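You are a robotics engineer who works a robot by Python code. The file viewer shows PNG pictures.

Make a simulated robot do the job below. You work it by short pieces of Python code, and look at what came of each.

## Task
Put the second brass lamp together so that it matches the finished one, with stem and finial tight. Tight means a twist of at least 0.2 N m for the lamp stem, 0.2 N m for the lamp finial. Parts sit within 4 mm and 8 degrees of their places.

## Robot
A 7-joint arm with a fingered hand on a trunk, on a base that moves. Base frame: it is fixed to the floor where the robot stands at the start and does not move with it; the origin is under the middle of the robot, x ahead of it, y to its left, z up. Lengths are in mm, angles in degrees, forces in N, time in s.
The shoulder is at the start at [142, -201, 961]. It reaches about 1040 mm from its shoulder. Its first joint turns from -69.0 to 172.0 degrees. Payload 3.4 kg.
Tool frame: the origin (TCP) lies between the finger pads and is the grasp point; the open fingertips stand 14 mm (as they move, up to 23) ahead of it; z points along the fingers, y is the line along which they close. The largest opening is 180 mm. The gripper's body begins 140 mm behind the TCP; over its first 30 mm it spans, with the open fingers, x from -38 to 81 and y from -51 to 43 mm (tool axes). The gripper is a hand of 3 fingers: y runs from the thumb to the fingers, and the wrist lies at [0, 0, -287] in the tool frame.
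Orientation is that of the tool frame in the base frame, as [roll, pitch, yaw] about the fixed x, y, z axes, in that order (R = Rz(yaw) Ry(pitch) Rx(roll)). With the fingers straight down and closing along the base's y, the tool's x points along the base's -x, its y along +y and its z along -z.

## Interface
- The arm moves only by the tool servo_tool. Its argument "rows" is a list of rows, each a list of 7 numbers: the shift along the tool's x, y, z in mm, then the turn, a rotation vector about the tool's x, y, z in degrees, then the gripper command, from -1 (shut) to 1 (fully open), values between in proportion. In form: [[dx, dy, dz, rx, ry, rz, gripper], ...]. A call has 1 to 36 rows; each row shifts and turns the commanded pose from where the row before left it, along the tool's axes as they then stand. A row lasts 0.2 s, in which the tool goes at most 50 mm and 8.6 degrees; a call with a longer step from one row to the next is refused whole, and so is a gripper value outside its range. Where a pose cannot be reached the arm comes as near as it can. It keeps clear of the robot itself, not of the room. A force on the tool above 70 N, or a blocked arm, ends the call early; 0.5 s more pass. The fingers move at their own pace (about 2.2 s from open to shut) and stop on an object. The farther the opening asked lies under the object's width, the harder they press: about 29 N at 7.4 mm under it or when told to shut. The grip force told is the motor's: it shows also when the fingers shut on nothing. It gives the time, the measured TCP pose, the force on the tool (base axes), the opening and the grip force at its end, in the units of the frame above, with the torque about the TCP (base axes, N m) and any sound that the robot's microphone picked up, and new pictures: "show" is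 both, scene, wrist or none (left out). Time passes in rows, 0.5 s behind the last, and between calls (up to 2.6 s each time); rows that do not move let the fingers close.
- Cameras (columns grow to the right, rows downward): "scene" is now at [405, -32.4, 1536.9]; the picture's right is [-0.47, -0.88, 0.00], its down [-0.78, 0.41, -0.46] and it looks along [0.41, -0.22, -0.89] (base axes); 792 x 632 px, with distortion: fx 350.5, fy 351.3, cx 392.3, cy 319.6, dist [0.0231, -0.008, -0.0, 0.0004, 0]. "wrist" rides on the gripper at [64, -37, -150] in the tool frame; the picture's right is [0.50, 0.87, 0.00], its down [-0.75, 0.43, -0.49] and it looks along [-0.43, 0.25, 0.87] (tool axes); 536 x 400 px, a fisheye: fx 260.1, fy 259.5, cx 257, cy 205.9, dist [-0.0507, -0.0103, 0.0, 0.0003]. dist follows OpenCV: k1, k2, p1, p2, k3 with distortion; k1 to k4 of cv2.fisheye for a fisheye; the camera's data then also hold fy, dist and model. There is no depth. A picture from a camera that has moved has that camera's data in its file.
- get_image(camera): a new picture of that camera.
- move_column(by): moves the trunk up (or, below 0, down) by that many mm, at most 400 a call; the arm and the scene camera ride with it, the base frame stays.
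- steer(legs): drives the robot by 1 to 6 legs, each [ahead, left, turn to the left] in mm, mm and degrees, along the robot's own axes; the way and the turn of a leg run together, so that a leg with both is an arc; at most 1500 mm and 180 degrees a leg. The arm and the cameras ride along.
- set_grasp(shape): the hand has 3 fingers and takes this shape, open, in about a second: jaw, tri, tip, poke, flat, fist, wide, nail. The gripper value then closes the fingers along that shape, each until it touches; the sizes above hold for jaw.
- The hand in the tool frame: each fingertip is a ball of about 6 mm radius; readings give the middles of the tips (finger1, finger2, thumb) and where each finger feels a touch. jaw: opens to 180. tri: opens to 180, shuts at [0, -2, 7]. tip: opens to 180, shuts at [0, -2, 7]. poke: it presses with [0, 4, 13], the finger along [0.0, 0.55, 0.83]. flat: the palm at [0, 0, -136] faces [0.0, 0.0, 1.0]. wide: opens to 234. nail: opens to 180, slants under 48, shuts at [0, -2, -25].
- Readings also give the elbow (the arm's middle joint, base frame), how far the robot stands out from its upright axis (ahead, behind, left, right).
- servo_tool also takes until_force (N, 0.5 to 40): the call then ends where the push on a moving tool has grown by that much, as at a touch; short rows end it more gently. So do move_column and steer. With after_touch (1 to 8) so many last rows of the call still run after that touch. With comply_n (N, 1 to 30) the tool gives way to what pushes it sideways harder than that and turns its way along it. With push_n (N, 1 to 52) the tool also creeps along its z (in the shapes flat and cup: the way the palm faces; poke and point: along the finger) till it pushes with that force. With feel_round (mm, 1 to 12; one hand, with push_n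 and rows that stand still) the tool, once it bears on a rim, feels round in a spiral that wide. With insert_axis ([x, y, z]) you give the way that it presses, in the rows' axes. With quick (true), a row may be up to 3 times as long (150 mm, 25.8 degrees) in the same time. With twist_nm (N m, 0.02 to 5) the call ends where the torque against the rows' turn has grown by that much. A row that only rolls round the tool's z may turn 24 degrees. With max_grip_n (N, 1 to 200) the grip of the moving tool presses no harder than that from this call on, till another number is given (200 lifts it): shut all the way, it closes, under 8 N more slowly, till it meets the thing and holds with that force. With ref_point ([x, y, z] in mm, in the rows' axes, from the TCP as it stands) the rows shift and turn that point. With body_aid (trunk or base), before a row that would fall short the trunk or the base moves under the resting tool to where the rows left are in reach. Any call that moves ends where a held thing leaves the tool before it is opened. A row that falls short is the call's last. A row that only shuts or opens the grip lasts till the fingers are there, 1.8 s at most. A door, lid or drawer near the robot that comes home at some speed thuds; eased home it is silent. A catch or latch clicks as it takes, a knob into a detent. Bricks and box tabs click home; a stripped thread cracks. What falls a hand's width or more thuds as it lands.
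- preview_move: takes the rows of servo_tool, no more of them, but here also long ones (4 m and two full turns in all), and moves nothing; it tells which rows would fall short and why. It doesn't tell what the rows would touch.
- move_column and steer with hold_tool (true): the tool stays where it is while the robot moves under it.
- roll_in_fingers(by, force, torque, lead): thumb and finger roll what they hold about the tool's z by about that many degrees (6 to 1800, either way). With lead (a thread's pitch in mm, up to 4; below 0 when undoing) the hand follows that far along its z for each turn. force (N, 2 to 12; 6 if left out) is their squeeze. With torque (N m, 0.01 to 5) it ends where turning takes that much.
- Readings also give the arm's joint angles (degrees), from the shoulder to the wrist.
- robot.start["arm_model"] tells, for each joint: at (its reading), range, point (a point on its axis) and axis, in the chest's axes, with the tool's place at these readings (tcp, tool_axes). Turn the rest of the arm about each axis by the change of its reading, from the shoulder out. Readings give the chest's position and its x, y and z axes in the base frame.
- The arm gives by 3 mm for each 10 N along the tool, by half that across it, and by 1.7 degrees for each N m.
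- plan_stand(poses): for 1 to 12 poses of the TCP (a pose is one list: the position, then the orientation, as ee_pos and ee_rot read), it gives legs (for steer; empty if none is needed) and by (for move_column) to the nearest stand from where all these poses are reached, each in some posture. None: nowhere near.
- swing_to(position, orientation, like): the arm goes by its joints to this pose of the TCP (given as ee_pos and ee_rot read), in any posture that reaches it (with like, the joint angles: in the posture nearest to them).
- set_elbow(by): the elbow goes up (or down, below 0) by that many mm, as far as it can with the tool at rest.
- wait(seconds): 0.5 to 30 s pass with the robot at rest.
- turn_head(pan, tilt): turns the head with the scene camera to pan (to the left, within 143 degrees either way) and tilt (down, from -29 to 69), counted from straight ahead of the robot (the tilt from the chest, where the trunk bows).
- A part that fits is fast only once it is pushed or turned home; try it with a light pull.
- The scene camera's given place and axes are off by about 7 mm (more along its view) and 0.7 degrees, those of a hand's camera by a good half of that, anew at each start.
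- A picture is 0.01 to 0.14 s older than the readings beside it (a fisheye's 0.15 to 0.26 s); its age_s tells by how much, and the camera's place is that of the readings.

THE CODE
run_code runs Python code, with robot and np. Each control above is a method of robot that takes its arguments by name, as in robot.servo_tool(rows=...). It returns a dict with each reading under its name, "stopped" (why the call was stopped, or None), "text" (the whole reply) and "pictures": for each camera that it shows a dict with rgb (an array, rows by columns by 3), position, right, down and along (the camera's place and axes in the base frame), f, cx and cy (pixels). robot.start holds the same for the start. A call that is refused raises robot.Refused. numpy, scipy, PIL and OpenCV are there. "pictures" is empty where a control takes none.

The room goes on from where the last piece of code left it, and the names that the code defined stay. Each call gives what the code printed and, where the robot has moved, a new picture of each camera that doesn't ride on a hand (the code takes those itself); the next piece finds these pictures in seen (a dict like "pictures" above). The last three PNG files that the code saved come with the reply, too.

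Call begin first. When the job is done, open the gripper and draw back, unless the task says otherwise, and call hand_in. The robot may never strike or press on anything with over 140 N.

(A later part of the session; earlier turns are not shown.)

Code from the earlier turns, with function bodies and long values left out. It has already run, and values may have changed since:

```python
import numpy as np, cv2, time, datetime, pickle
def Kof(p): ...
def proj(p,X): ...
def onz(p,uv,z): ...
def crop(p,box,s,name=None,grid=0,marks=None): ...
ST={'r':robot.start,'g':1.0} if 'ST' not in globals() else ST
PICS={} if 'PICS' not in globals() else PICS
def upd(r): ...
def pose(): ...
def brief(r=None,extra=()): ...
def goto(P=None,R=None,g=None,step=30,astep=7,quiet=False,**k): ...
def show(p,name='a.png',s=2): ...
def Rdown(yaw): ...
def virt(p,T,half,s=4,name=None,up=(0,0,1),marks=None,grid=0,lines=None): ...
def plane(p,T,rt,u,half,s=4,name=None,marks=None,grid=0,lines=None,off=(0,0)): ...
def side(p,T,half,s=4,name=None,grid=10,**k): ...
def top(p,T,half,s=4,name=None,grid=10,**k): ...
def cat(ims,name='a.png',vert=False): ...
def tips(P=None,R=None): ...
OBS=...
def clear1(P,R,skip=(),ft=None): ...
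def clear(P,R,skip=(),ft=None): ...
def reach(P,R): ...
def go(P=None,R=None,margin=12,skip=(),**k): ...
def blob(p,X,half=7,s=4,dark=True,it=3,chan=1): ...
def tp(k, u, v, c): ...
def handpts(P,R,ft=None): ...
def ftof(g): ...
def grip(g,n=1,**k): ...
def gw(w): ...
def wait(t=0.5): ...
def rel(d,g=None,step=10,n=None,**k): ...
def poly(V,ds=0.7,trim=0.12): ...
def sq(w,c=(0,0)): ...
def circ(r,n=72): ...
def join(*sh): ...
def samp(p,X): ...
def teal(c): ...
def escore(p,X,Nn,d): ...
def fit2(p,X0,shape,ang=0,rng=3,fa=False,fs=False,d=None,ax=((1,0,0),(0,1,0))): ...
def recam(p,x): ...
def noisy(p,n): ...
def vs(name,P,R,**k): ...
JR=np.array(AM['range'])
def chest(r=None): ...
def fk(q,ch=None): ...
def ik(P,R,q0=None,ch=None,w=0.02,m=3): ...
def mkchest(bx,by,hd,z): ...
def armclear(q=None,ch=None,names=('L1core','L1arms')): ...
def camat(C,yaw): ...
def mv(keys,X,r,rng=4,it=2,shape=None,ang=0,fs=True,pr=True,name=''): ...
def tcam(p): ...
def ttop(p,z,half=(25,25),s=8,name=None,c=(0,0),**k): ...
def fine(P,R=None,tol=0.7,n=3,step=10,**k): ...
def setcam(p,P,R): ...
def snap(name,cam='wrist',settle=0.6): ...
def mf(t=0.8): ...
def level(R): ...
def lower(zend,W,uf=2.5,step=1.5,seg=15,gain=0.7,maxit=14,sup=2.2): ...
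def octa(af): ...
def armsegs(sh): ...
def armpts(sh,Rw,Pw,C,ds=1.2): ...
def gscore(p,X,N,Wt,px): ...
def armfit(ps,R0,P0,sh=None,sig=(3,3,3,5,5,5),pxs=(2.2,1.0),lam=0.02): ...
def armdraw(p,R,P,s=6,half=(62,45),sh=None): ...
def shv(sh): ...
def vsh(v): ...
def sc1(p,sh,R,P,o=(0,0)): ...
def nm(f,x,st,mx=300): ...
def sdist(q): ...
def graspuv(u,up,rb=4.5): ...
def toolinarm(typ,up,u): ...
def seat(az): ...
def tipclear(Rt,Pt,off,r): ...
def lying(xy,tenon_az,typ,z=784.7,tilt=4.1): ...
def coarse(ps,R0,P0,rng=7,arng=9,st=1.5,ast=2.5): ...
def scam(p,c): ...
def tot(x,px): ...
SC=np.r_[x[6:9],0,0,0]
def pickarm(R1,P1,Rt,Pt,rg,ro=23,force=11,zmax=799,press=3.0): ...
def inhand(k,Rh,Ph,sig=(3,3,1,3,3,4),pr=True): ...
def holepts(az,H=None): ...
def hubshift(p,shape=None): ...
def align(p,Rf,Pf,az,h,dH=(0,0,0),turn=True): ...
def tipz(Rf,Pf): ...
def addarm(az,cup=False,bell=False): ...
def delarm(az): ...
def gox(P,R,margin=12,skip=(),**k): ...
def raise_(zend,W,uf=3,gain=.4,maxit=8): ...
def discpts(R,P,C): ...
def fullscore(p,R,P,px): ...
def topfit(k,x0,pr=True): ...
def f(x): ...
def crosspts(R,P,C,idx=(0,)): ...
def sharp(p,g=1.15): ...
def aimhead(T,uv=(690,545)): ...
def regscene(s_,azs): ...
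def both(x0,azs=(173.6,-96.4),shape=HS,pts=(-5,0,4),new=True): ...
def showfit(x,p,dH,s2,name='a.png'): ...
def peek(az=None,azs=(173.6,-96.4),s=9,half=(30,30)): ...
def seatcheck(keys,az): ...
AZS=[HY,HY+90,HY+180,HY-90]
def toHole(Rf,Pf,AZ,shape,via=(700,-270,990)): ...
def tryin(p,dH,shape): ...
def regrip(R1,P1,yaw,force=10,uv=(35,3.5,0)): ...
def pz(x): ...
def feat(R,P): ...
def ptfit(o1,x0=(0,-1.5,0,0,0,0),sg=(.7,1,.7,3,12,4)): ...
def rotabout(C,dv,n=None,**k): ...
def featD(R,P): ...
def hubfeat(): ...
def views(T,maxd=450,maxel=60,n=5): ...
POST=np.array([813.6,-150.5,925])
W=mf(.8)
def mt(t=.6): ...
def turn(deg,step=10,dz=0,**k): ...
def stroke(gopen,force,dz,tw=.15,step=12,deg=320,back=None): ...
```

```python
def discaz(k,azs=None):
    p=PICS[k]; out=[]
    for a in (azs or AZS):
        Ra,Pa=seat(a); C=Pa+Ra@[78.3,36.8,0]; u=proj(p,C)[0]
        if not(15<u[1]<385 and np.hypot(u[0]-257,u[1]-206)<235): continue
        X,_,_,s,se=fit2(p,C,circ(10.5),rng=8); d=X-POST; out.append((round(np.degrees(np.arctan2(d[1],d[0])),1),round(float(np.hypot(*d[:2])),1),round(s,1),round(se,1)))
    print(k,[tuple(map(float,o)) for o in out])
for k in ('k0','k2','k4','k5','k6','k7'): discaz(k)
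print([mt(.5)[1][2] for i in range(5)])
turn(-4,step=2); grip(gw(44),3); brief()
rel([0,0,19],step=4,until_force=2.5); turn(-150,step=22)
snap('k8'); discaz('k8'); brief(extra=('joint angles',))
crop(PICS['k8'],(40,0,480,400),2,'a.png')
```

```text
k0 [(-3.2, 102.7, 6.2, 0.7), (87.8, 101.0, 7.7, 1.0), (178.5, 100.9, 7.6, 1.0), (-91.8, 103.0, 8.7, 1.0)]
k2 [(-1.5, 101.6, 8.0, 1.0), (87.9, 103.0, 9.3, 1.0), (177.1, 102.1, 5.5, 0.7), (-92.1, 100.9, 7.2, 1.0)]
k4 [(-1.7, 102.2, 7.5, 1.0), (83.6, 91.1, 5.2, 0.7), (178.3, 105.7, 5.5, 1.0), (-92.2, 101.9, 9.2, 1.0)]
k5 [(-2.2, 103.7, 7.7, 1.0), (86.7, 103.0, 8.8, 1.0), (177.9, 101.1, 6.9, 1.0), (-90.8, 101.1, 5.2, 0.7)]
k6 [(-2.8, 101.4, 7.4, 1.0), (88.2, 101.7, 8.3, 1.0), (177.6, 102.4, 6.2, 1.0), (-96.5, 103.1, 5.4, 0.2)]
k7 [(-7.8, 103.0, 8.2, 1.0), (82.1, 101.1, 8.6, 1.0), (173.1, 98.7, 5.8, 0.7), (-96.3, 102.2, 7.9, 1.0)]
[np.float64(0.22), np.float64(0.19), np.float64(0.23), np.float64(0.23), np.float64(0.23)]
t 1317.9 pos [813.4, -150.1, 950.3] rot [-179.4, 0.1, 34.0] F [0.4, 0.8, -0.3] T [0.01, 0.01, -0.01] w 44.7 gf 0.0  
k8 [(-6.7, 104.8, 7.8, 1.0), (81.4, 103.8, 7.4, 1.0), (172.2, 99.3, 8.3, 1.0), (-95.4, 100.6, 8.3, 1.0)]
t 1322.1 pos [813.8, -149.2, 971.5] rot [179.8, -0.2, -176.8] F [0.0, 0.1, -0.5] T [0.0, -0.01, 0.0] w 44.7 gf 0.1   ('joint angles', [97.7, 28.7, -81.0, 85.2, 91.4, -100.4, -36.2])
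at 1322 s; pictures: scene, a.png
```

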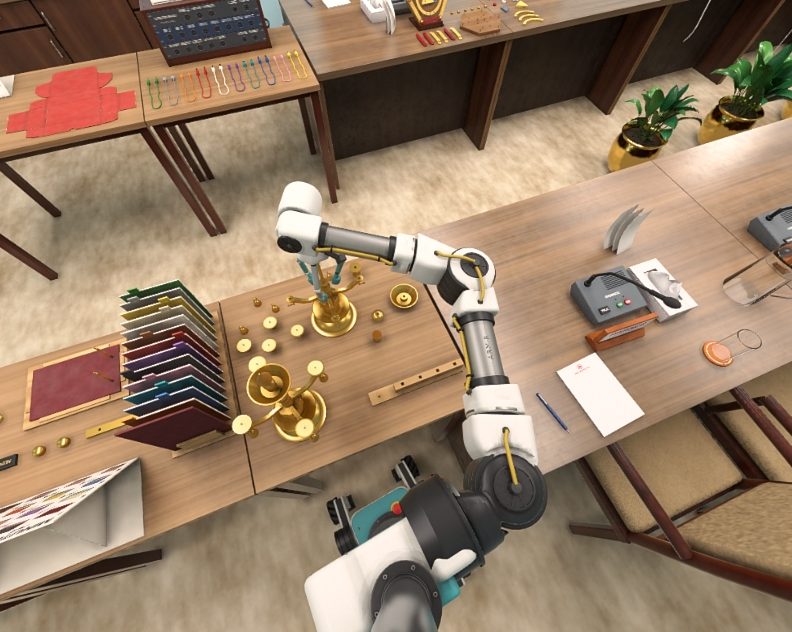

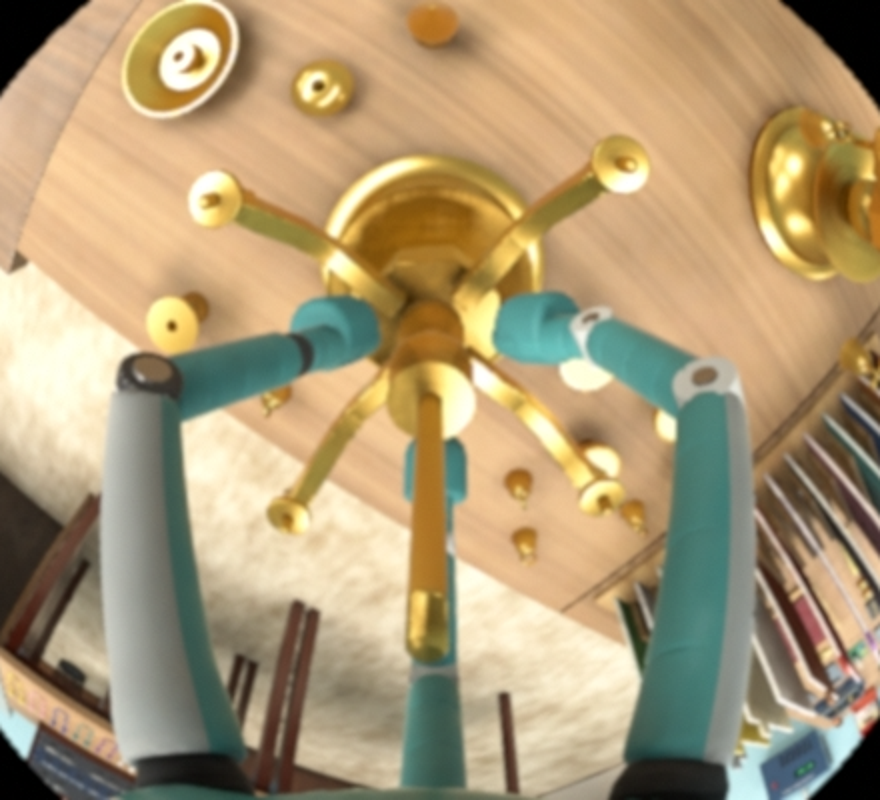

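```python
grip(-1,1,max_grip_n=26); grip(-1,3); brief(extra=('touch','fingertips','mean force'))
for i in range(3):
    rel([0,0,-1.3],n=1); F=mf(.5); print(F,pose()[0])
    if F[2]>8: break
def tq(n=3): return np.mean([mt(.5)[1] for i in range(n)],0)
for i in range(8):
    r=turn(4,step=2,twist_nm=.2); T=tq(); print(i,'yaw',ST['r']['ee_rot'][2],'T',T,'F',ST['r']['mean force'],r['stopped'],ST['r']['fingertips'])
    if i%2: snap('k9',settle=0); discaz('k9',AZS[2:])
    if T[2]>.31: break
snap('k9',settle=0); discaz('k9')
```

```text
t 1324.3 pos [813.3, -150.3, 972.4] rot [179.9, -0.1, -176.8] F [0.3, -0.8, 2.5] T [-0.04, -0.01, -0.01] w 26.6 gf 4.6   ('touch', [[10.6, 6.3, 8.6], [-14.2, 8.1, 8.9], [0.1, -15.6, 9.7]]) ('fingertips', [[13.1, 8.4, 7.1], [-17.2, 9.7, 6.8], [0.0, -18.9, 6.2]]) ('mean force', [0.23, -0.28, 2.58])
[-0.04 -0.97  4.26] [ 813.3 -150.2  972.1]
[-0.4  -0.11  6.68] [ 812.9 -150.1  971.2]
[ 0.08 -0.83  8.92] [ 812.8 -149.6  971. ]
0 yaw 179.5 T [-0.02 -0.01  0.05] F [0.49, -0.91, 7.88] None [[15.4, 8.2, 5.6], [-16.6, 9.9, 6.9], [-0.1, -18.9, 7.4]]
1 yaw 175.5 T [ 0.   -0.05  0.12] F [1.57, -0.4, 7.68] None [[14.3, 8.1, 5.3], [-16.3, 9.7, 6.6], [-0.3, -19.5, 6.9]]
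k9 [(172.3, 99.8, 7.9, 1.0), (-96.0, 101.2, 8.7, 1.0)]
2 yaw 171.9 T [-0.01 -0.02  0.17] F [1.46, -0.86, 8.65] None [[14.1, 7.7, 5.9], [-16.8, 10.1, 6.0], [-0.3, -19.5, 6.9]]
3 yaw 167.6 T [-0.05 -0.03  0.14] F [-0.66, -1.25, 7.7] None [[13.4, 7.9, 7.6], [-17.1, 9.8, 6.7], [0.3, -20.4, 6.5]]
k9 [(172.0, 99.8, 7.8, 1.0), (-95.9, 101.4, 9.0, 1.0)]
4 yaw 163.8 T [ 0.01 -0.02  0.14] F [-1.33, -0.08, 8.16] None [[13.1, 8.0, 6.2], [-17.3, 10.8, 6.3], [0.1, -18.7, 6.2]]
5 yaw 159.6 T [-0.04 -0.03  0.07] F [0.85, 1.44, 7.66] None [[13.3, 9.7, 7.3], [-15.4, 10.5, 7.5], [0.2, -20.0, 7.4]]
k9 [(172.2, 99.6, 7.7, 1.0), (-96.2, 100.8, 9.3, 1.0)]
6 yaw 155.6 T [-0.02 -0.05  0.08] F [2.52, 0.92, 7.3] None [[13.8, 7.5, 5.5], [-15.7, 11.6, 5.9], [0.1, -18.4, 5.9]]
7 yaw 151.7 T [-0.01 -0.04  0.13] F [2.18, 1.05, 7.56] None [[14.2, 7.9, 6.0], [-16.1, 11.2, 6.3], [-0.3, -18.9, 7.8]]
k9 [(172.2, 99.8, 7.2, 1.0), (-96.3, 101.1, 9.3, 1.0)]
k9 [(-7.9, 101.7, 7.0, 1.0), (91.7, 104.8, 7.9, 1.0), (172.2, 99.8, 7.3, 1.0), (-96.4, 101.1, 9.3, 1.0)]
at 1349 s; pictures: scene
```

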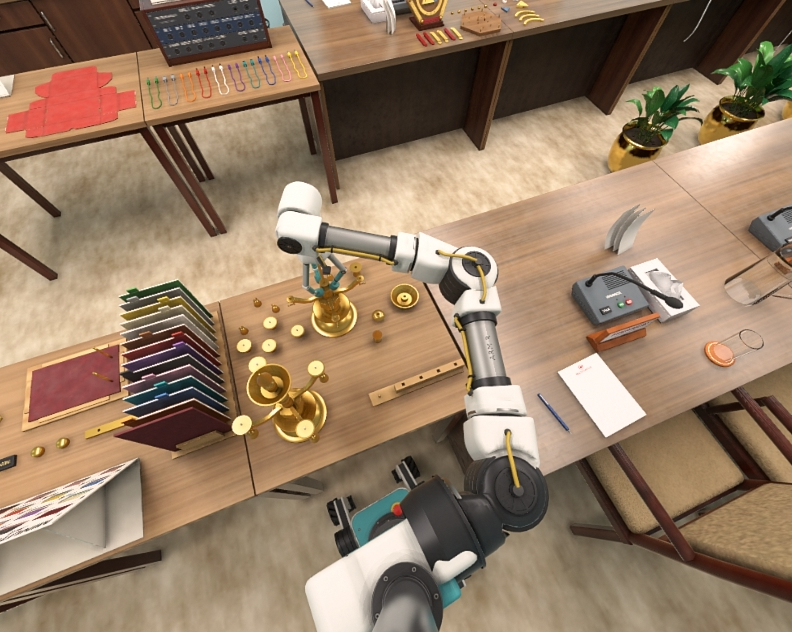

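```python
grip(gw(44),3); P,R=pose(); print(P); rel([0,0,965.5-P[2]],n=2); turn(-30,step=15)
grip(-1,1,max_grip_n=26); grip(-1,3); brief(extra=('touch','fingertips','mean force'))
if ST['r']['grasp_force']>18:
    for i in range(3):
        rel([0,0,-1.3],n=1); F=mf(.5); print(F,pose()[0],ST['r']['grasp_force'])
        if F[2]>7: break
    for i in range(8):
        r=turn(4,step=2,twist_nm=.2); T=tq(); print(i,'yaw',ST['r']['ee_rot'][2],'T',T,'F',ST['r']['mean force'],r['stopped'],ST['r']['grasp_force'])
        if i%2: snap('k9',settle=0); discaz('k9',AZS[2:])
        if T[2]>.31: break
    snap('k9',settle=0); discaz('k9')
```

```text
[ 811.6 -148.4  972. ]
t 1356.6 pos [813.1, -151.4, 957.2] rot [-179.9, -0.2, -178.8] F [-1.7, -2.1, -7.0] T [0.03, -0.01, -0.08] w 20.3 gf 26.1   ('touch', [[8.6, 5.1, 5.8], [-11.4, 7.1, 6.1], [0.2, -13.1, 3.8]]) ('fingertips', [[11.9, 6.7, 5.8], [-13.9, 7.6, 7.6], [0.5, -15.4, 6.1]]) ('mean force', [-1.2, -1.68, -7.46])
[-1.33 -1.7  -6.37] [ 813.2 -151.4  957. ] 26.2
[-0.52 -3.43 -3.56] [ 813.  -151.3  956.9] 26.2
[-1.79 -2.52 -1.7 ] [ 813.2 -151.4  956.7] 25.7
0 yaw 177.5 T [0.02 0.01 0.06] F [-0.02, -3.09, -1.54] None 26.1
1 yaw 174.0 T [ 0.02 -0.03  0.2 ] F [1.61, -2.39, -1.7] None 25.5
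k9 [(172.6, 99.8, 8.0, 1.0), (-96.5, 101.2, 8.7, 1.0)]
2 yaw 169.8 T [ 0.02 -0.02  0.26] F [1.23, -0.18, -0.05] None 26.3
3 yaw 165.9 T [ 0.01 -0.    0.26] F [1.47, 0.64, 0.2] None 26.5
k9 [(171.9, 99.3, 7.8, 1.0), (-96.1, 100.8, 9.2, 1.0)]
4 yaw 162.1 T [ 0.01 -0.02  0.28] F [2.32, 0.89, -0.17] None 26.3
5 yaw 158.2 T [ 0.03 -0.05  0.3 ] F [3.19, 2.03, 0.14] None 26.1
k9 [(171.6, 99.5, 7.4, 1.0), (-96.2, 100.4, 9.1, 1.0)]
6 yaw 153.9 T [ 0.01 -0.03  0.34] F [3.21, 2.25, 0.17] None 25.7
k9 [(-7.7, 101.5, 7.6, 1.0), (91.3, 91.4, 6.5, 0.8), (172.1, 100.2, 7.5, 1.0), (-96.4, 101.4, 9.8, 1.0)]
at 1377 s; pictures: scene
```

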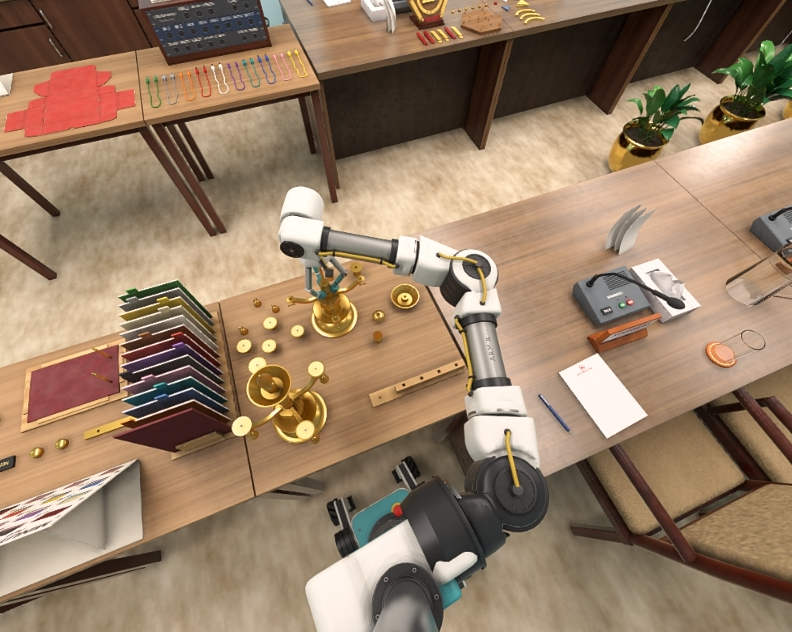

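```python
turn(-5,step=2.5); grip(gw(50),3); brief()
P,R=pose(); r=goto([813.6,-150.5,1110],Rdown(150),step=15,until_force=None) if False else rel([0,0,1110-P[2]],step=15); brief()
HY=-6.9; 
for a in AZS: delarm(a)
for k in [k for k in OBS if k.startswith('arm')]: del OBS[k]
AZS=[HY,HY+90,HY+180,HY-90]; HUB=np.array([813.6,-150.7,911.])
for a in AZS: addarm(a)
OBS['L2stem']=(813.6,-150.7,15,910,983); OBS['L2rod']=(813.6,-150.7,5,910,1075)
vs('c0',[830,-215,1110],Rdown(60),g=gw(140))
vs('c1',[880,-110,1100],Rdown(60))
vs('c2',[880,-40,1050],Rdown(30))
print(ST['r']['joint angles'])
X=mv(['c0','c1','c2'],[813.6,-150.7,981],14,rng=4,name='flange')
cat([crop(PICS[k],(20,0,516,330),1.5) for k in ('c1','c2')],'a.png',vert=True)
```

```text
t 1380.2 pos [813.2, -149.3, 955.9] rot [-179.9, -0.2, 158.4] F [0.0, 0.1, 0.0] T [0.0, 0.03, -0.05] w 51.3 gf 0.1  
t 1383.2 pos [813.9, -148.5, 1109.6] rot [-179.9, -0.2, 158.4] F [-0.1, 0.6, -0.2] T [-0.02, 0.02, -0.02] w 51.3 gf 0.0  
[111.7, 1.3, -97.9, 44.3, 107.1, -97.1, 102.7]
flange [ 815.4  -150.93  980.77] err [0.4, 0.5, 0.3] r [14.0, 14.2, 14.3]
at 1393 s; pictures: scene, a.png
```

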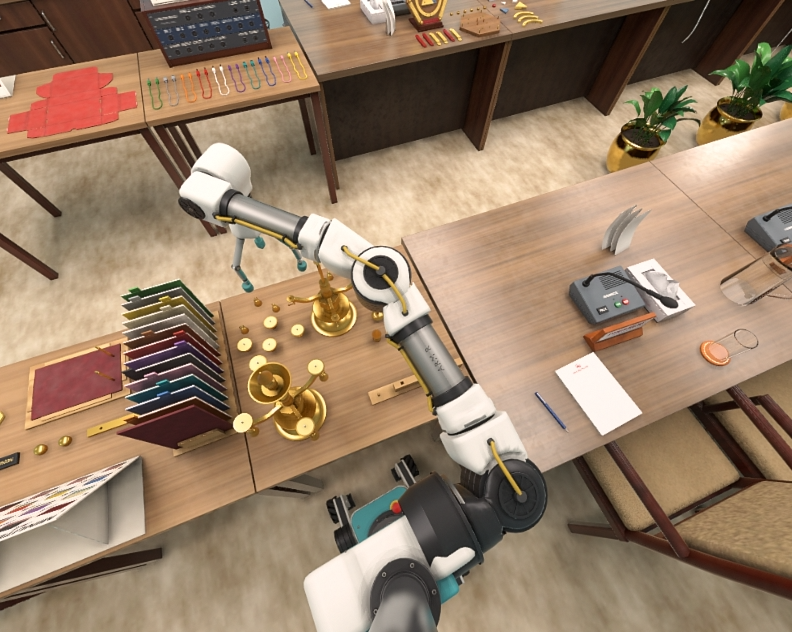

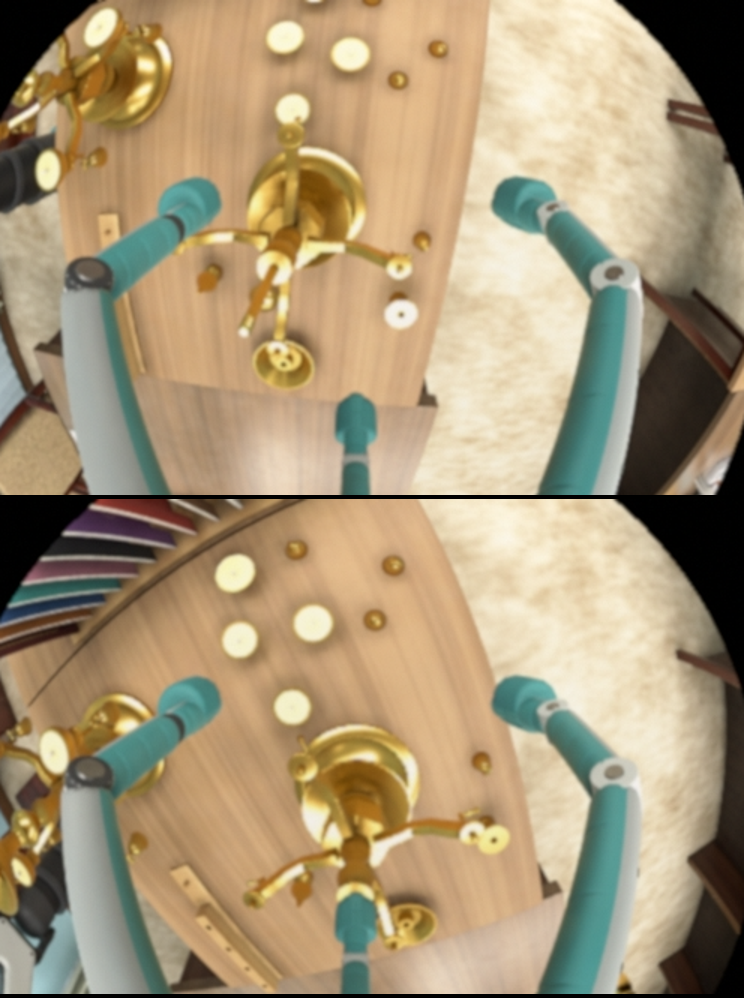

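```python
go([840,-120,1130],Rdown(60),quiet=True)
upd(robot.move_column(by=70,hold_tool=True))
r=upd(robot.steer(legs=[[0,0,18]],hold_tool=True)); brief(extra=('robot x, y, heading','chest position','elbow','joint angles'))
upd(robot.turn_head(pan=-20,tilt=62))
def armclear(q=None,ch=None,names=None):
    q=ST['r']['joint angles'] if q is None else q; _,_,J=fk(q,ch)
    X=np.vstack([np.linspace(J[1],J[3],14),np.linspace(J[3],J[5],16)]); best=(1e9,None)
    for k in (names or [k for k in OBS if OBS[k][4]>940]):
        x,y,r,z0,z1=OBS[k]; dr=np.maximum(np.hypot(X[:,0]-x,X[:,1]-y)-r,0); dz=np.maximum(X[:,2]-z1,0)
        best=min(best,(round(float(np.hypot(dr,dz).min()-60),1),k))
    return best
for T in ([965,-193,810],[930,12,810],[900,127,810],[978,58,810],[818,71,810],[850,138,810],[713,-139,925]):
    q,e=ik(np.array(T,float),Rdown(60)); print(T,q.round(0),round(e,1),armclear(q),fk(q)[2][3].round(0))
```

```text
Traceback (most recent call last):
  File "code176", line 1, in <module>
    go([840,-120,1130],Rdown(60),quiet=True)
    ~~^^^^^^^^^^^^^^^^^^^^^^^^^^^^^^^^^^^^^^
Exception: too close (5.1, 'L2rod')
at 1393 s; pictures: none, as the robot has not moved
```

```python
go([865,-45,1130],Rdown(30),quiet=True)
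go([830,-100,1135],Rdown(60),quiet=True)
upd(robot.move_column(by=70,hold_tool=True))
r=upd(robot.steer(legs=[[0,0,18]],hold_tool=True)); brief(extra=('robot x, y, heading','chest position','elbow','joint angles'))
upd(robot.turn_head(pan=-20,tilt=62))
def armclear(q=None,ch=None,names=None):
    q=ST['r']['joint angles'] if q is None else q; _,_,J=fk(q,ch)
    X=np.vstack([np.linspace(J[1],J[3],14),np.linspace(J[3],J[5],16)]); best=(1e9,None)
    for k in (names or [k for k in OBS if OBS[k][4]>940]):
        x,y,r,z0,z1=OBS[k]; dr=np.maximum(np.hypot(X[:,0]-x,X[:,1]-y)-r,0); dz=np.maximum(X[:,2]-z1,0)
        best=min(best,(round(float(np.hypot(dr,dz).min()-60),1),k))
    return best
for T in ([965,-193,810],[930,12,810],[900,127,810],[978,58,810],[818,71,810],[850,138,810],[713,-139,925]):
    q,e=ik(np.array(T,float),Rdown(60)); print(T,q.round(0),round(e,1),armclear(q),fk(q)[2][3].round(0))
```

```text
t 1400.8 pos [829.0, -98.2, 1134.5] rot [180.0, -0.2, 59.9] F [-0.2, -0.2, 0.1] T [0.01, 0.0, 0.01] w 139.6 gf 0.2   ('robot x, y, heading', [139.1, -33.2, 18.3]) ('chest position', [153.0, -29.6, 1241.0]) ('elbow', [571.1, -352.5, 1360.0]) ('joint angles', [115.4, 43.5, -97.6, 86.0, 106.0, -99.6, 91.1])
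[965, -193, 810] [  84.   28. -101.   35.   98.  -76.   55.] 0.1 (22.1, 'L2rod') [ 611. -251. 1182.]
[930, 12, 810] [  84.   12. -102.   34.   97.  -76.   71.] 0.1 (50.9, 'L2rod') [ 605. -141. 1179.]
[900, 127, 810] [ 82.  -4. -96.  20.  91. -77.  73.] 5.4 (-10.7, 'L1core') [ 569.  -43. 1167.]
[978, 58, 810] [ 82.   3. -96.  20.  90. -71.  66.] 28.2 (36.3, 'L1core') [ 587.  -85. 1166.]
[818, 71, 810] [  88.   23. -106.   76.   91.  -73.  101.] 0.0 (80.3, 'L2rod') [ 615. -218. 1204.]
[850, 138, 810] [  86.    8. -104.   51.   95.  -75.   92.] 0.0 (40.9, 'L1core') [ 601. -117. 1189.]
[713, -139, 925] [ 102.   61. -106.  119.   90.  -81.  106.] 0.0 (107.6, 'L2rod') [ 532. -455. 1265.]
at 1402 s; pictures: scene
```

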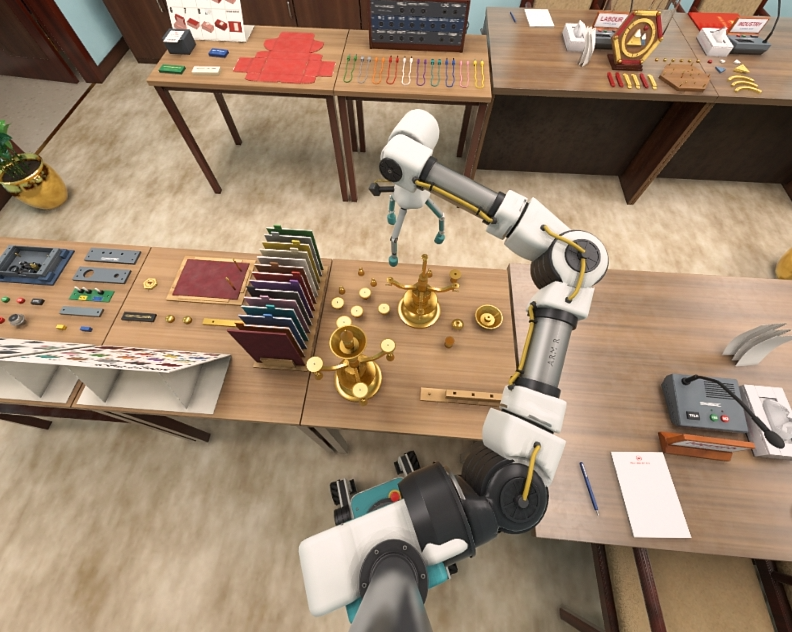

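```python
s_=scam(snap('ts',cam='scene',settle=0),SC)
cat([top(s_,[350,-30,z],(480,420),.85,grid=100) for z in (0,120)],'a.png'); print(ST['r']['stands out'])
```

```text
[729.0, 270.0, 269.0, 525.0]
at 1402 s; pictures: a.png
```

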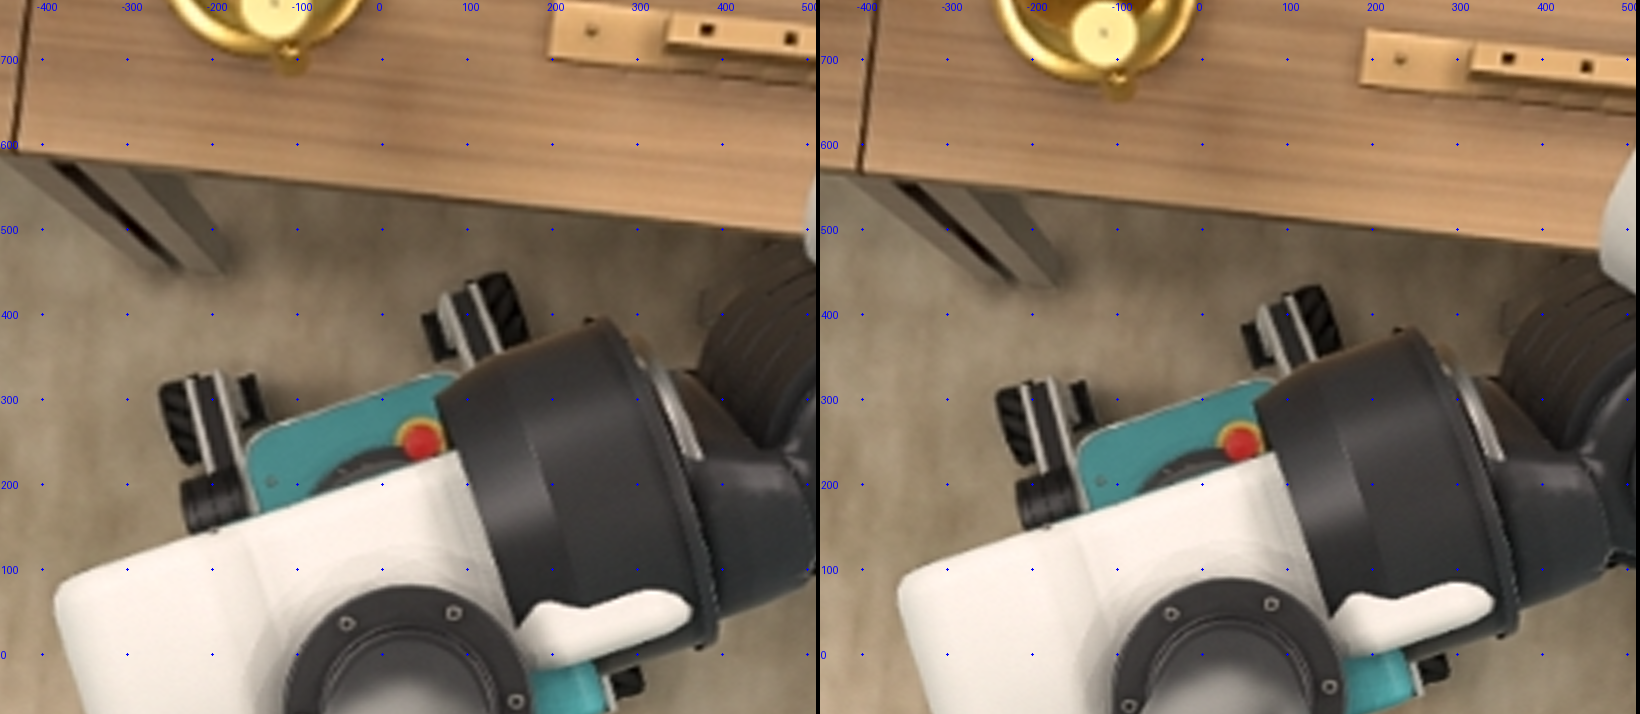

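```python
print(JR)
r=upd(robot.steer(legs=[[66.5,-22,0]],hold_tool=True)); brief(extra=('robot x, y, heading','chest position','elbow','joint angles'))
for T in ([965,-193,810],[930,12,810],[900,127,810],[978,58,810],[818,71,810],[850,138,810],[713,-139,925]):
    q,e=ik(np.array(T,float),Rdown(60)); print(T,q.round(0),round(e,1),armclear(q),fk(q)[2][3].round(0))
OBS['folders']=(700,330,135,770,1060); OBS['folders2']=(820,320,125,770,1060); OBS['folders3']=(930,310,115,770,1060)
go([900,-30,1130],Rdown(60),quiet=True)
vs('b0',[905,0,960],Rdown(60)); print(armclear())
vs('b1',[880,60,930],Rdown(0)); print(armclear())
vs('b2',[950,50,930],Rdown(100)); print(armclear())
cat([crop(PICS[k],(40,0,480,330),1.15) for k in ('b0','b1','b2')],'a.png')
top(sharp(PICS['b0']),[900,60,790],(130,120),3.5,'b.png',grid=20)
```

```text
[[ -66.  170.]
 [ -23.  147.]
 [-147.  147.]
 [   2.  144.]
 [-164.  164.]
 [-115.  115.]
 [-172.  172.]]
t 1404.1 pos [829.0, -97.7, 1134.6] rot [180.0, -0.2, 59.9] F [-1.7, -1.0, -0.7] T [0.02, 0.02, 0.01] w 139.6 gf 0.0   ('robot x, y, heading', [207.9, -32.5, 18.5]) ('chest position', [222.5, -31.3, 1242.1]) ('elbow', [620.4, -394.0, 1352.4]) ('joint angles', [117.2, 50.0, -95.7, 102.3, 108.5, -99.8, 101.6])
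[965, -193, 810] [  88.   45. -106.   72.   93.  -71.   75.] 0.0 (58.5, 'L2rod') [ 657. -361. 1210.]
[930, 12, 810] [  88.   26. -105.   70.   92.  -72.   92.] 0.0 (21.9, 'L2rod') [ 684. -241. 1203.]
[900, 127, 810] [  87.   13. -105.   62.   93.  -74.   97.] 0.0 (78.2, 'L2rod') [ 678. -150. 1196.]
[978, 58, 810] [  84.   10. -103.   38.   96.  -76.   77.] 0.1 (58.2, 'L2rod') [ 672. -129. 1182.]
[818, 71, 810] [  88.   28. -106.   93.   86.  -72.  114.] 0.0 (52.5, 'L2rod') [ 683. -254. 1207.]
[850, 138, 810] [  88.   16. -105.   75.   90.  -73.  108.] 0.0 (80.3, 'L2rod') [ 682. -173. 1201.]
[713, -139, 925] [ 102.   66. -106.  132.   88.  -82.  115.] 0.0 (107.6, 'L2rod') [ 582. -480. 1262.]
(128.8, 'L2rod')
Traceback (most recent call last):
  File "code179", line 8, in <module>
    vs('b1',[880,60,930],Rdown(0)); print(armclear())
    ~~^^^^^^^^^^^^^^^^^^^^^^^^^^^^
Exception: too close (-1.3, 'arm83_8')
at 1409 s; pictures: scene
```

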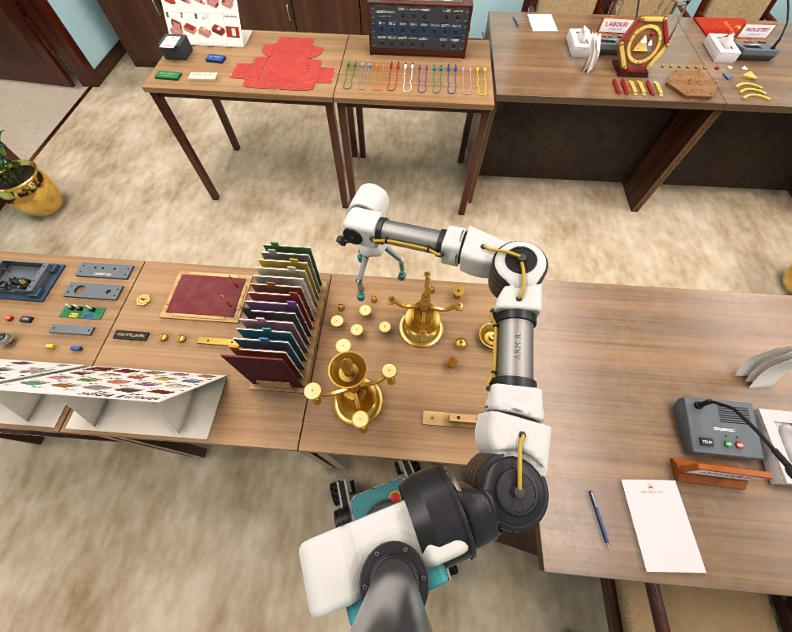

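```python
grip(gw(70),3)
vs('b1',[900,60,935],Rdown(0)); print(armclear())
vs('b2',[950,50,920],Rdown(100)); print(armclear())
cat([crop(PICS[k],(40,0,480,330),1.15) for k in ('b0','b1','b2')],'a.png')
cat([top(sharp(PICS[k]),[900,60,790],(120,120),2.2,grid=20) for k in ('b0','b1','b2')],'b.png')
```

```text
(126.2, 'L2rod')
(107.6, 'L2rod')
at 1418 s; pictures: scene, a.png, b.png
```

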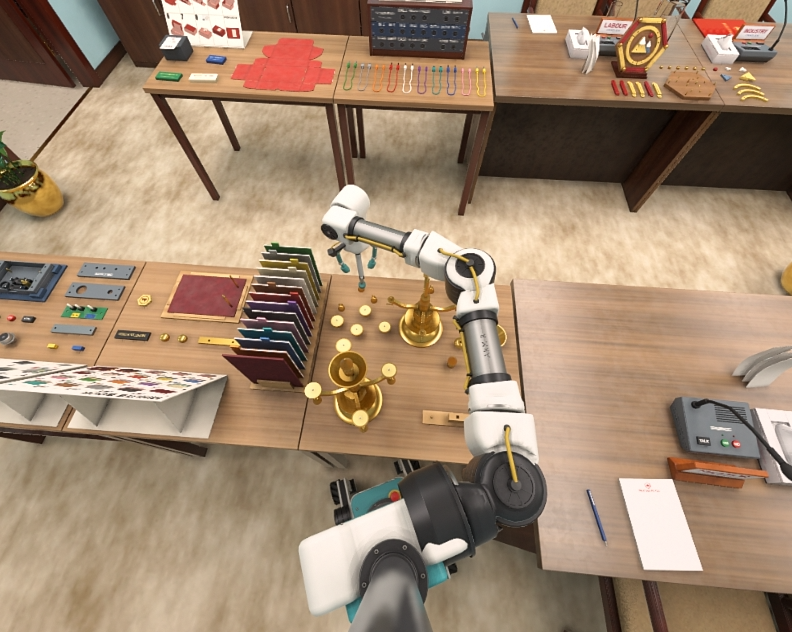

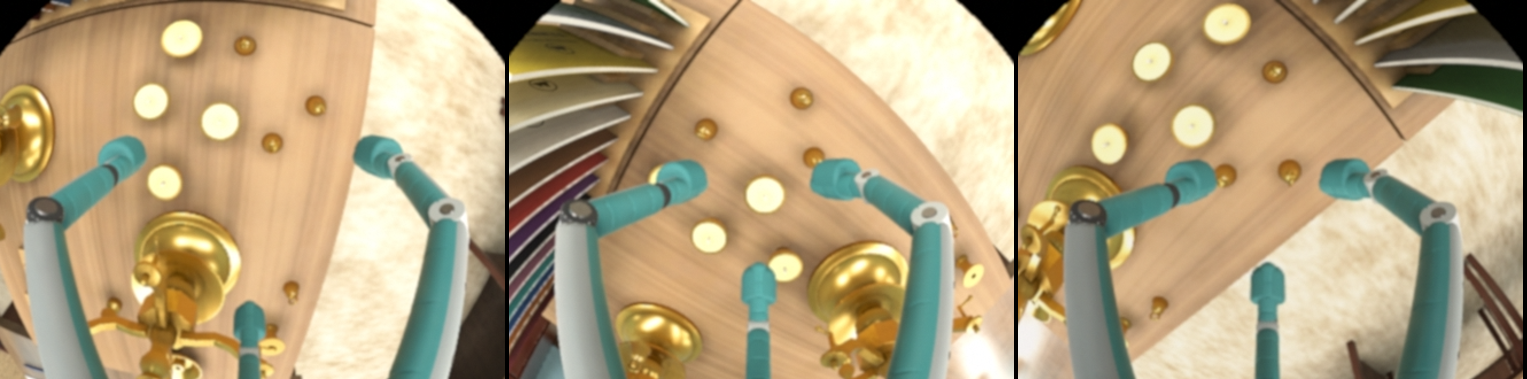

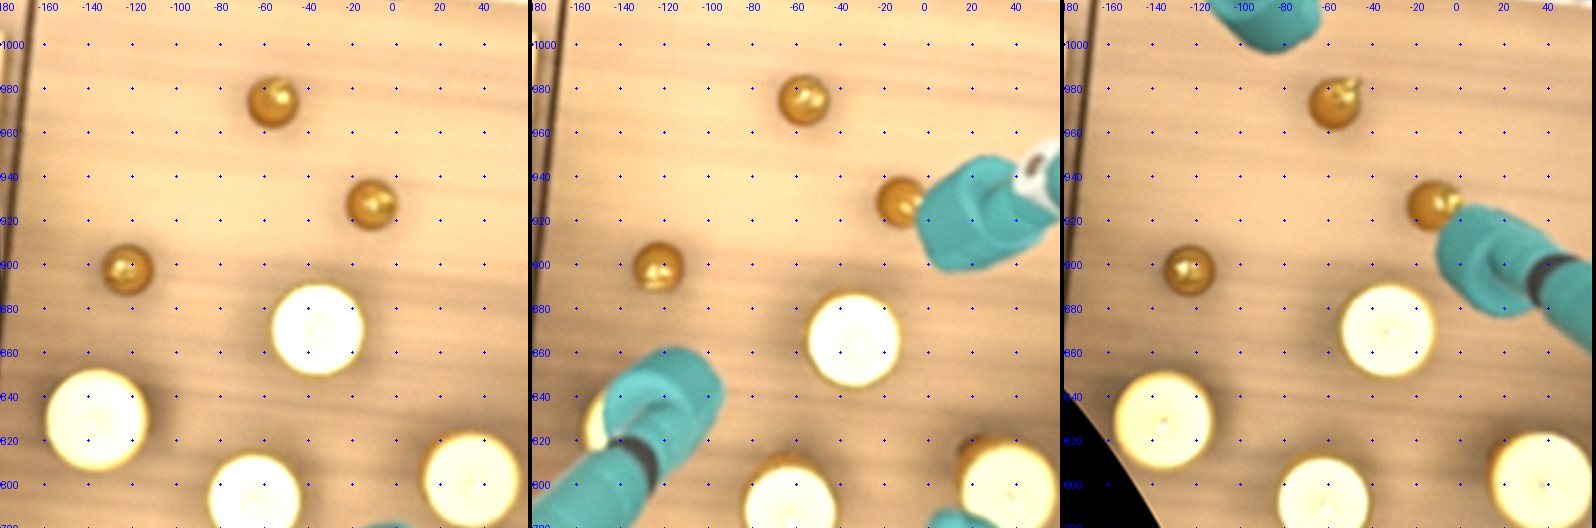

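```python
CUPS=[]
for c0 in ([830,136],[870,35],[793,64],[802,-34]):
    p=PICS['b0']; X0=onz(p,proj(p,[*c0,790])[0],812)
    CUPS.append(mv(['b0','b2','c2','c1'],X0,20.5,rng=4,it=3,name='cup'))
print({k:v for k,v in OBS.items() if k.startswith('L1cup')})
for k in [k for k in OBS if k.startswith('L1cup')]:
    T=[OBS[k][0],OBS[k][1],984]; L=[(np.linalg.norm(PICS[j]['position']-T),j) for j in PICS if PICS[j]['rgb'].shape[1]<600 and (T-PICS[j]['position'])@PICS[j]['along']>.66*np.linalg.norm(PICS[j]['position']-T) and PICS[j]['position'][2]>1080 and 20<proj(PICS[j],T)[0][1]<380]
    print(k,[(round(a),b) for a,b in sorted(L)[:8]])
```

```text
cup [823.25 139.47 760.47] err [1.6, 1.8, 2.6, 3.1] r [24.1, 23.5, 24.0, 9.0]
cup [871.83  37.59 806.91] err [0.3, 0.1, 0.3, 0.1] r [19.0, 19.0, 19.0, 20.6]
cup [798.09  64.87 805.85] err [0.3, 0.3, 0.2, 0.2] r [19.0, 18.9, 19.2, 20.9]
cup [806.81 -28.65 807.2 ] err [0.4, 0.2, 0.3, 0.0] r [19.3, 21.0, 19.0, 18.9]
{'L1cup0': (np.float64(600.0562079346822), np.float64(-36.58117988766293), 25, 945, 996), 'L1cup1': (np.float64(664.581179887663), np.float64(90.05620793468222), 25, 945, 996), 'L1cup2': (np.float64(537.9437920653178), np.float64(154.58117988766293), 25, 945, 996), 'L1cup3': (np.float64(473.4188201123371), np.float64(27.943792065317798), 25, 945, 996)}
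L1cup0 [(277, 'w3'), (315, 'a3'), (321, 'k6'), (324, 'v8'), (336, 'v1'), (342, 'k4'), (346, 'c4'), (355, 'v9')]
L1cup1 [(317, 'b1'), (341, 'c2'), (369, 'k4'), (376, 'a3'), (380, 'p3'), (385, 'k3'), (396, 'w3'), (409, 'k2')]
L1cup2 [(369, 'W0'), (470, 'w3'), (483, 'a3'), (509, 'k3'), (523, 'k2')]
L1cup3 [(375, 'w3'), (377, 'W0'), (428, 'v1'), (437, 'a3'), (469, 'c4'), (490, 'k2')]
at 1418 s; pictures: none, as the robot has not moved
```

```python
vs('b3',[880,70,900],Rdown(70))
ims=[virt(sharp(PICS[k]),[832,133,800],(40,40),4.5) for k in ('b0','b2','b3','c2')]
ims2=[virt(sharp(PICS[k]),[798,65,800],(40,40),4.5) for k in ('b0','b2','b3','c2')]
cat([cat(ims,None),cat(ims2,None)],'a.png',vert=True)
for r0 in (19,21,23): mv(['b0','b2','b3'],[832,133,807],r0,rng=4,it=3,name='cup4')
show(PICS['b3'],'b.png',2)
```

```text
cup4 [834.64 132.18 813.52] err [0.2, 1.1, 1.1] r [20.5, 19.5, 18.4]
cup4 [834.64 132.18 813.49] err [0.2, 1.1, 1.1] r [20.5, 19.5, 18.4]
cup4 [834.65 132.18 813.52] err [0.2, 1.1, 1.1] r [20.5, 19.5, 18.4]
at 1420 s; pictures: scene, a.png, b.png
```

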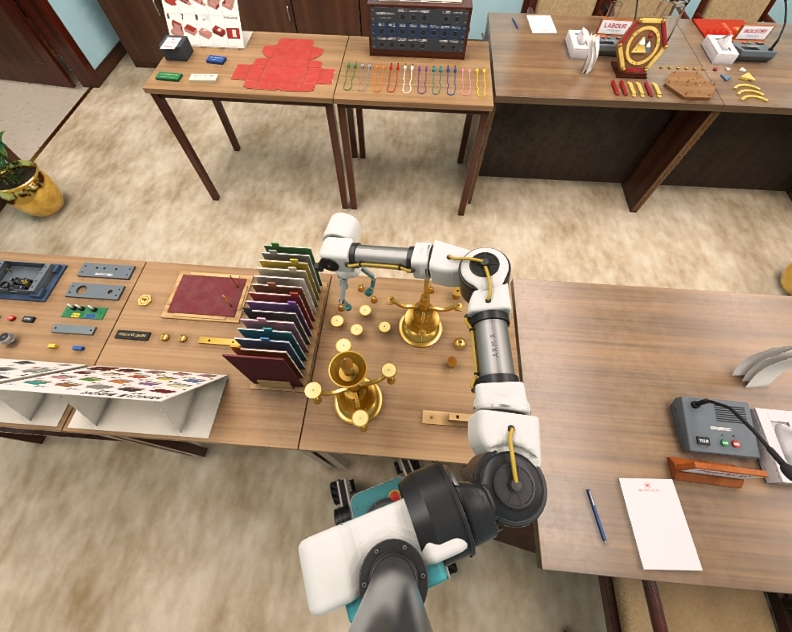

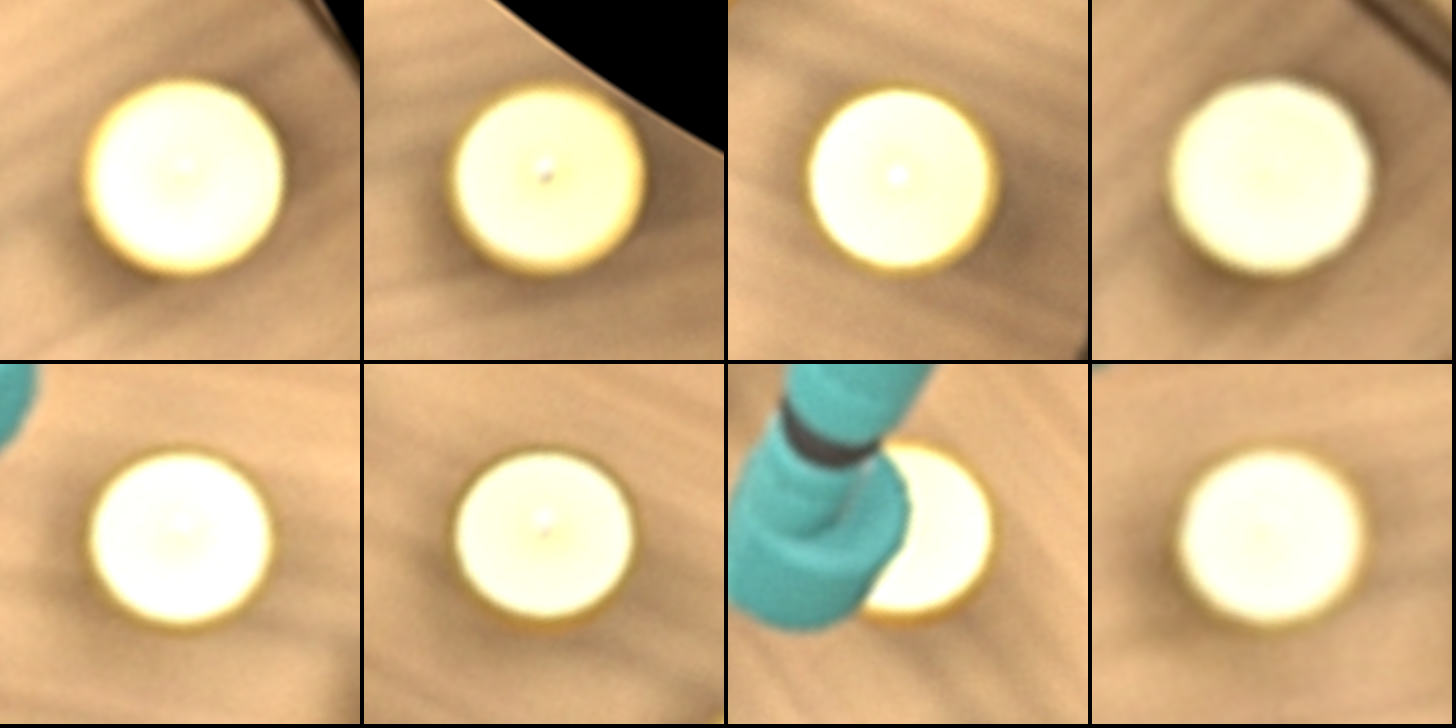

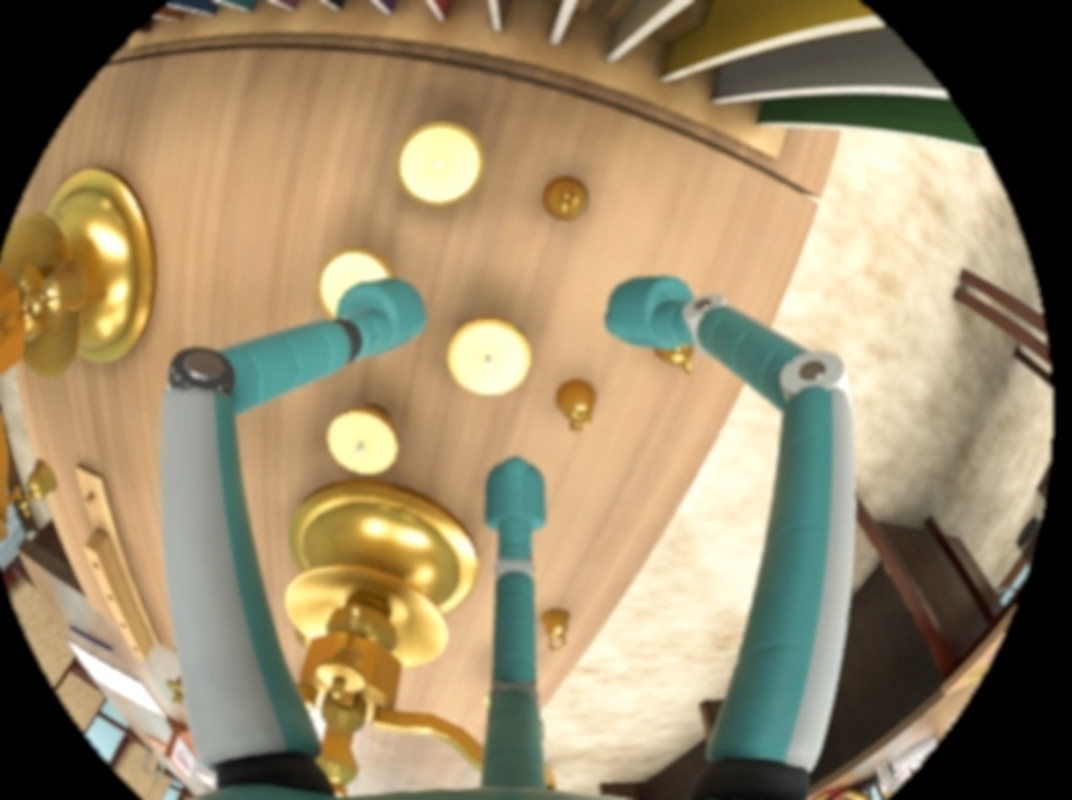

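```python
CUPS[0]=np.array([833.3,133,807])
for i,c in enumerate(CUPS): OBS['cup%d'%i]=(c[0],c[1],22,770,815)
BELLS=[mv(['b0','b1','b2','b3'],[x,y,783],11,rng=4,it=2,name='bell') for x,y in ((928,11),(974,56),(898,123))]
vs('n1',[940,20,850],Rdown(60))
vs('n2',[940,20,850],Rdown(-10))
vs('n3',[955,35,850],Rdown(130))
print(armclear())
ims=[];ims2=[]
for k in ('n1','n2','n3'):
    ims.append(virt(sharp(PICS[k]),[928,11,797],(22,26),8)); ims2.append(virt(sharp(PICS[k]),[974,56,797],(22,26),8))
cat([cat(ims,None),cat(ims2,None)],'a.png',vert=True)
L=[]
for k in [k for k in OBS if k.startswith('L1bell')]:
    T=[OBS[k][0],OBS[k][1],905]; v=views(T,maxd=420,maxel=30,n=3); print(k,v)
    L+=[side(sharp(PICS[j]),T,(24,34),6) for _,j,_,_ in v[:2]]
cat([cat(L[:4],None),cat(L[4:],None)],'b.png',vert=True)
```

```text
bell [927.42   9.99 781.19] err [0.4, 0.3, 0.7, 0.6] r [12.3, 11.9, 11.6, 11.8]
bell [973.95  56.12 788.97] err [0.2, 0.5, 0.7, 0.7] r [12.0, 11.9, 12.1, 11.5]
bell [896.74 122.38 780.8 ] err [1.5, 0.8, 1.1, 0.4] r [10.3, 12.6, 12.4, 12.4]
(56.3, 'L2rod')
L1bell0 [(238, 'w4', 231, 14), (275, 'w5', 255, 22), (310, 'e2', 271, 29)]
L1bell1 [(350, 'w5', 335, 17), (365, 'w4', 361, 9), (371, 'n2', 357, 16)]
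L1bell2 []
L1bell3 [(346, 'w4', 342, 9), (363, 'e3', 333, 23), (406, 'w5', 394, 14)]
at 1430 s; pictures: scene, a.png, b.png
```

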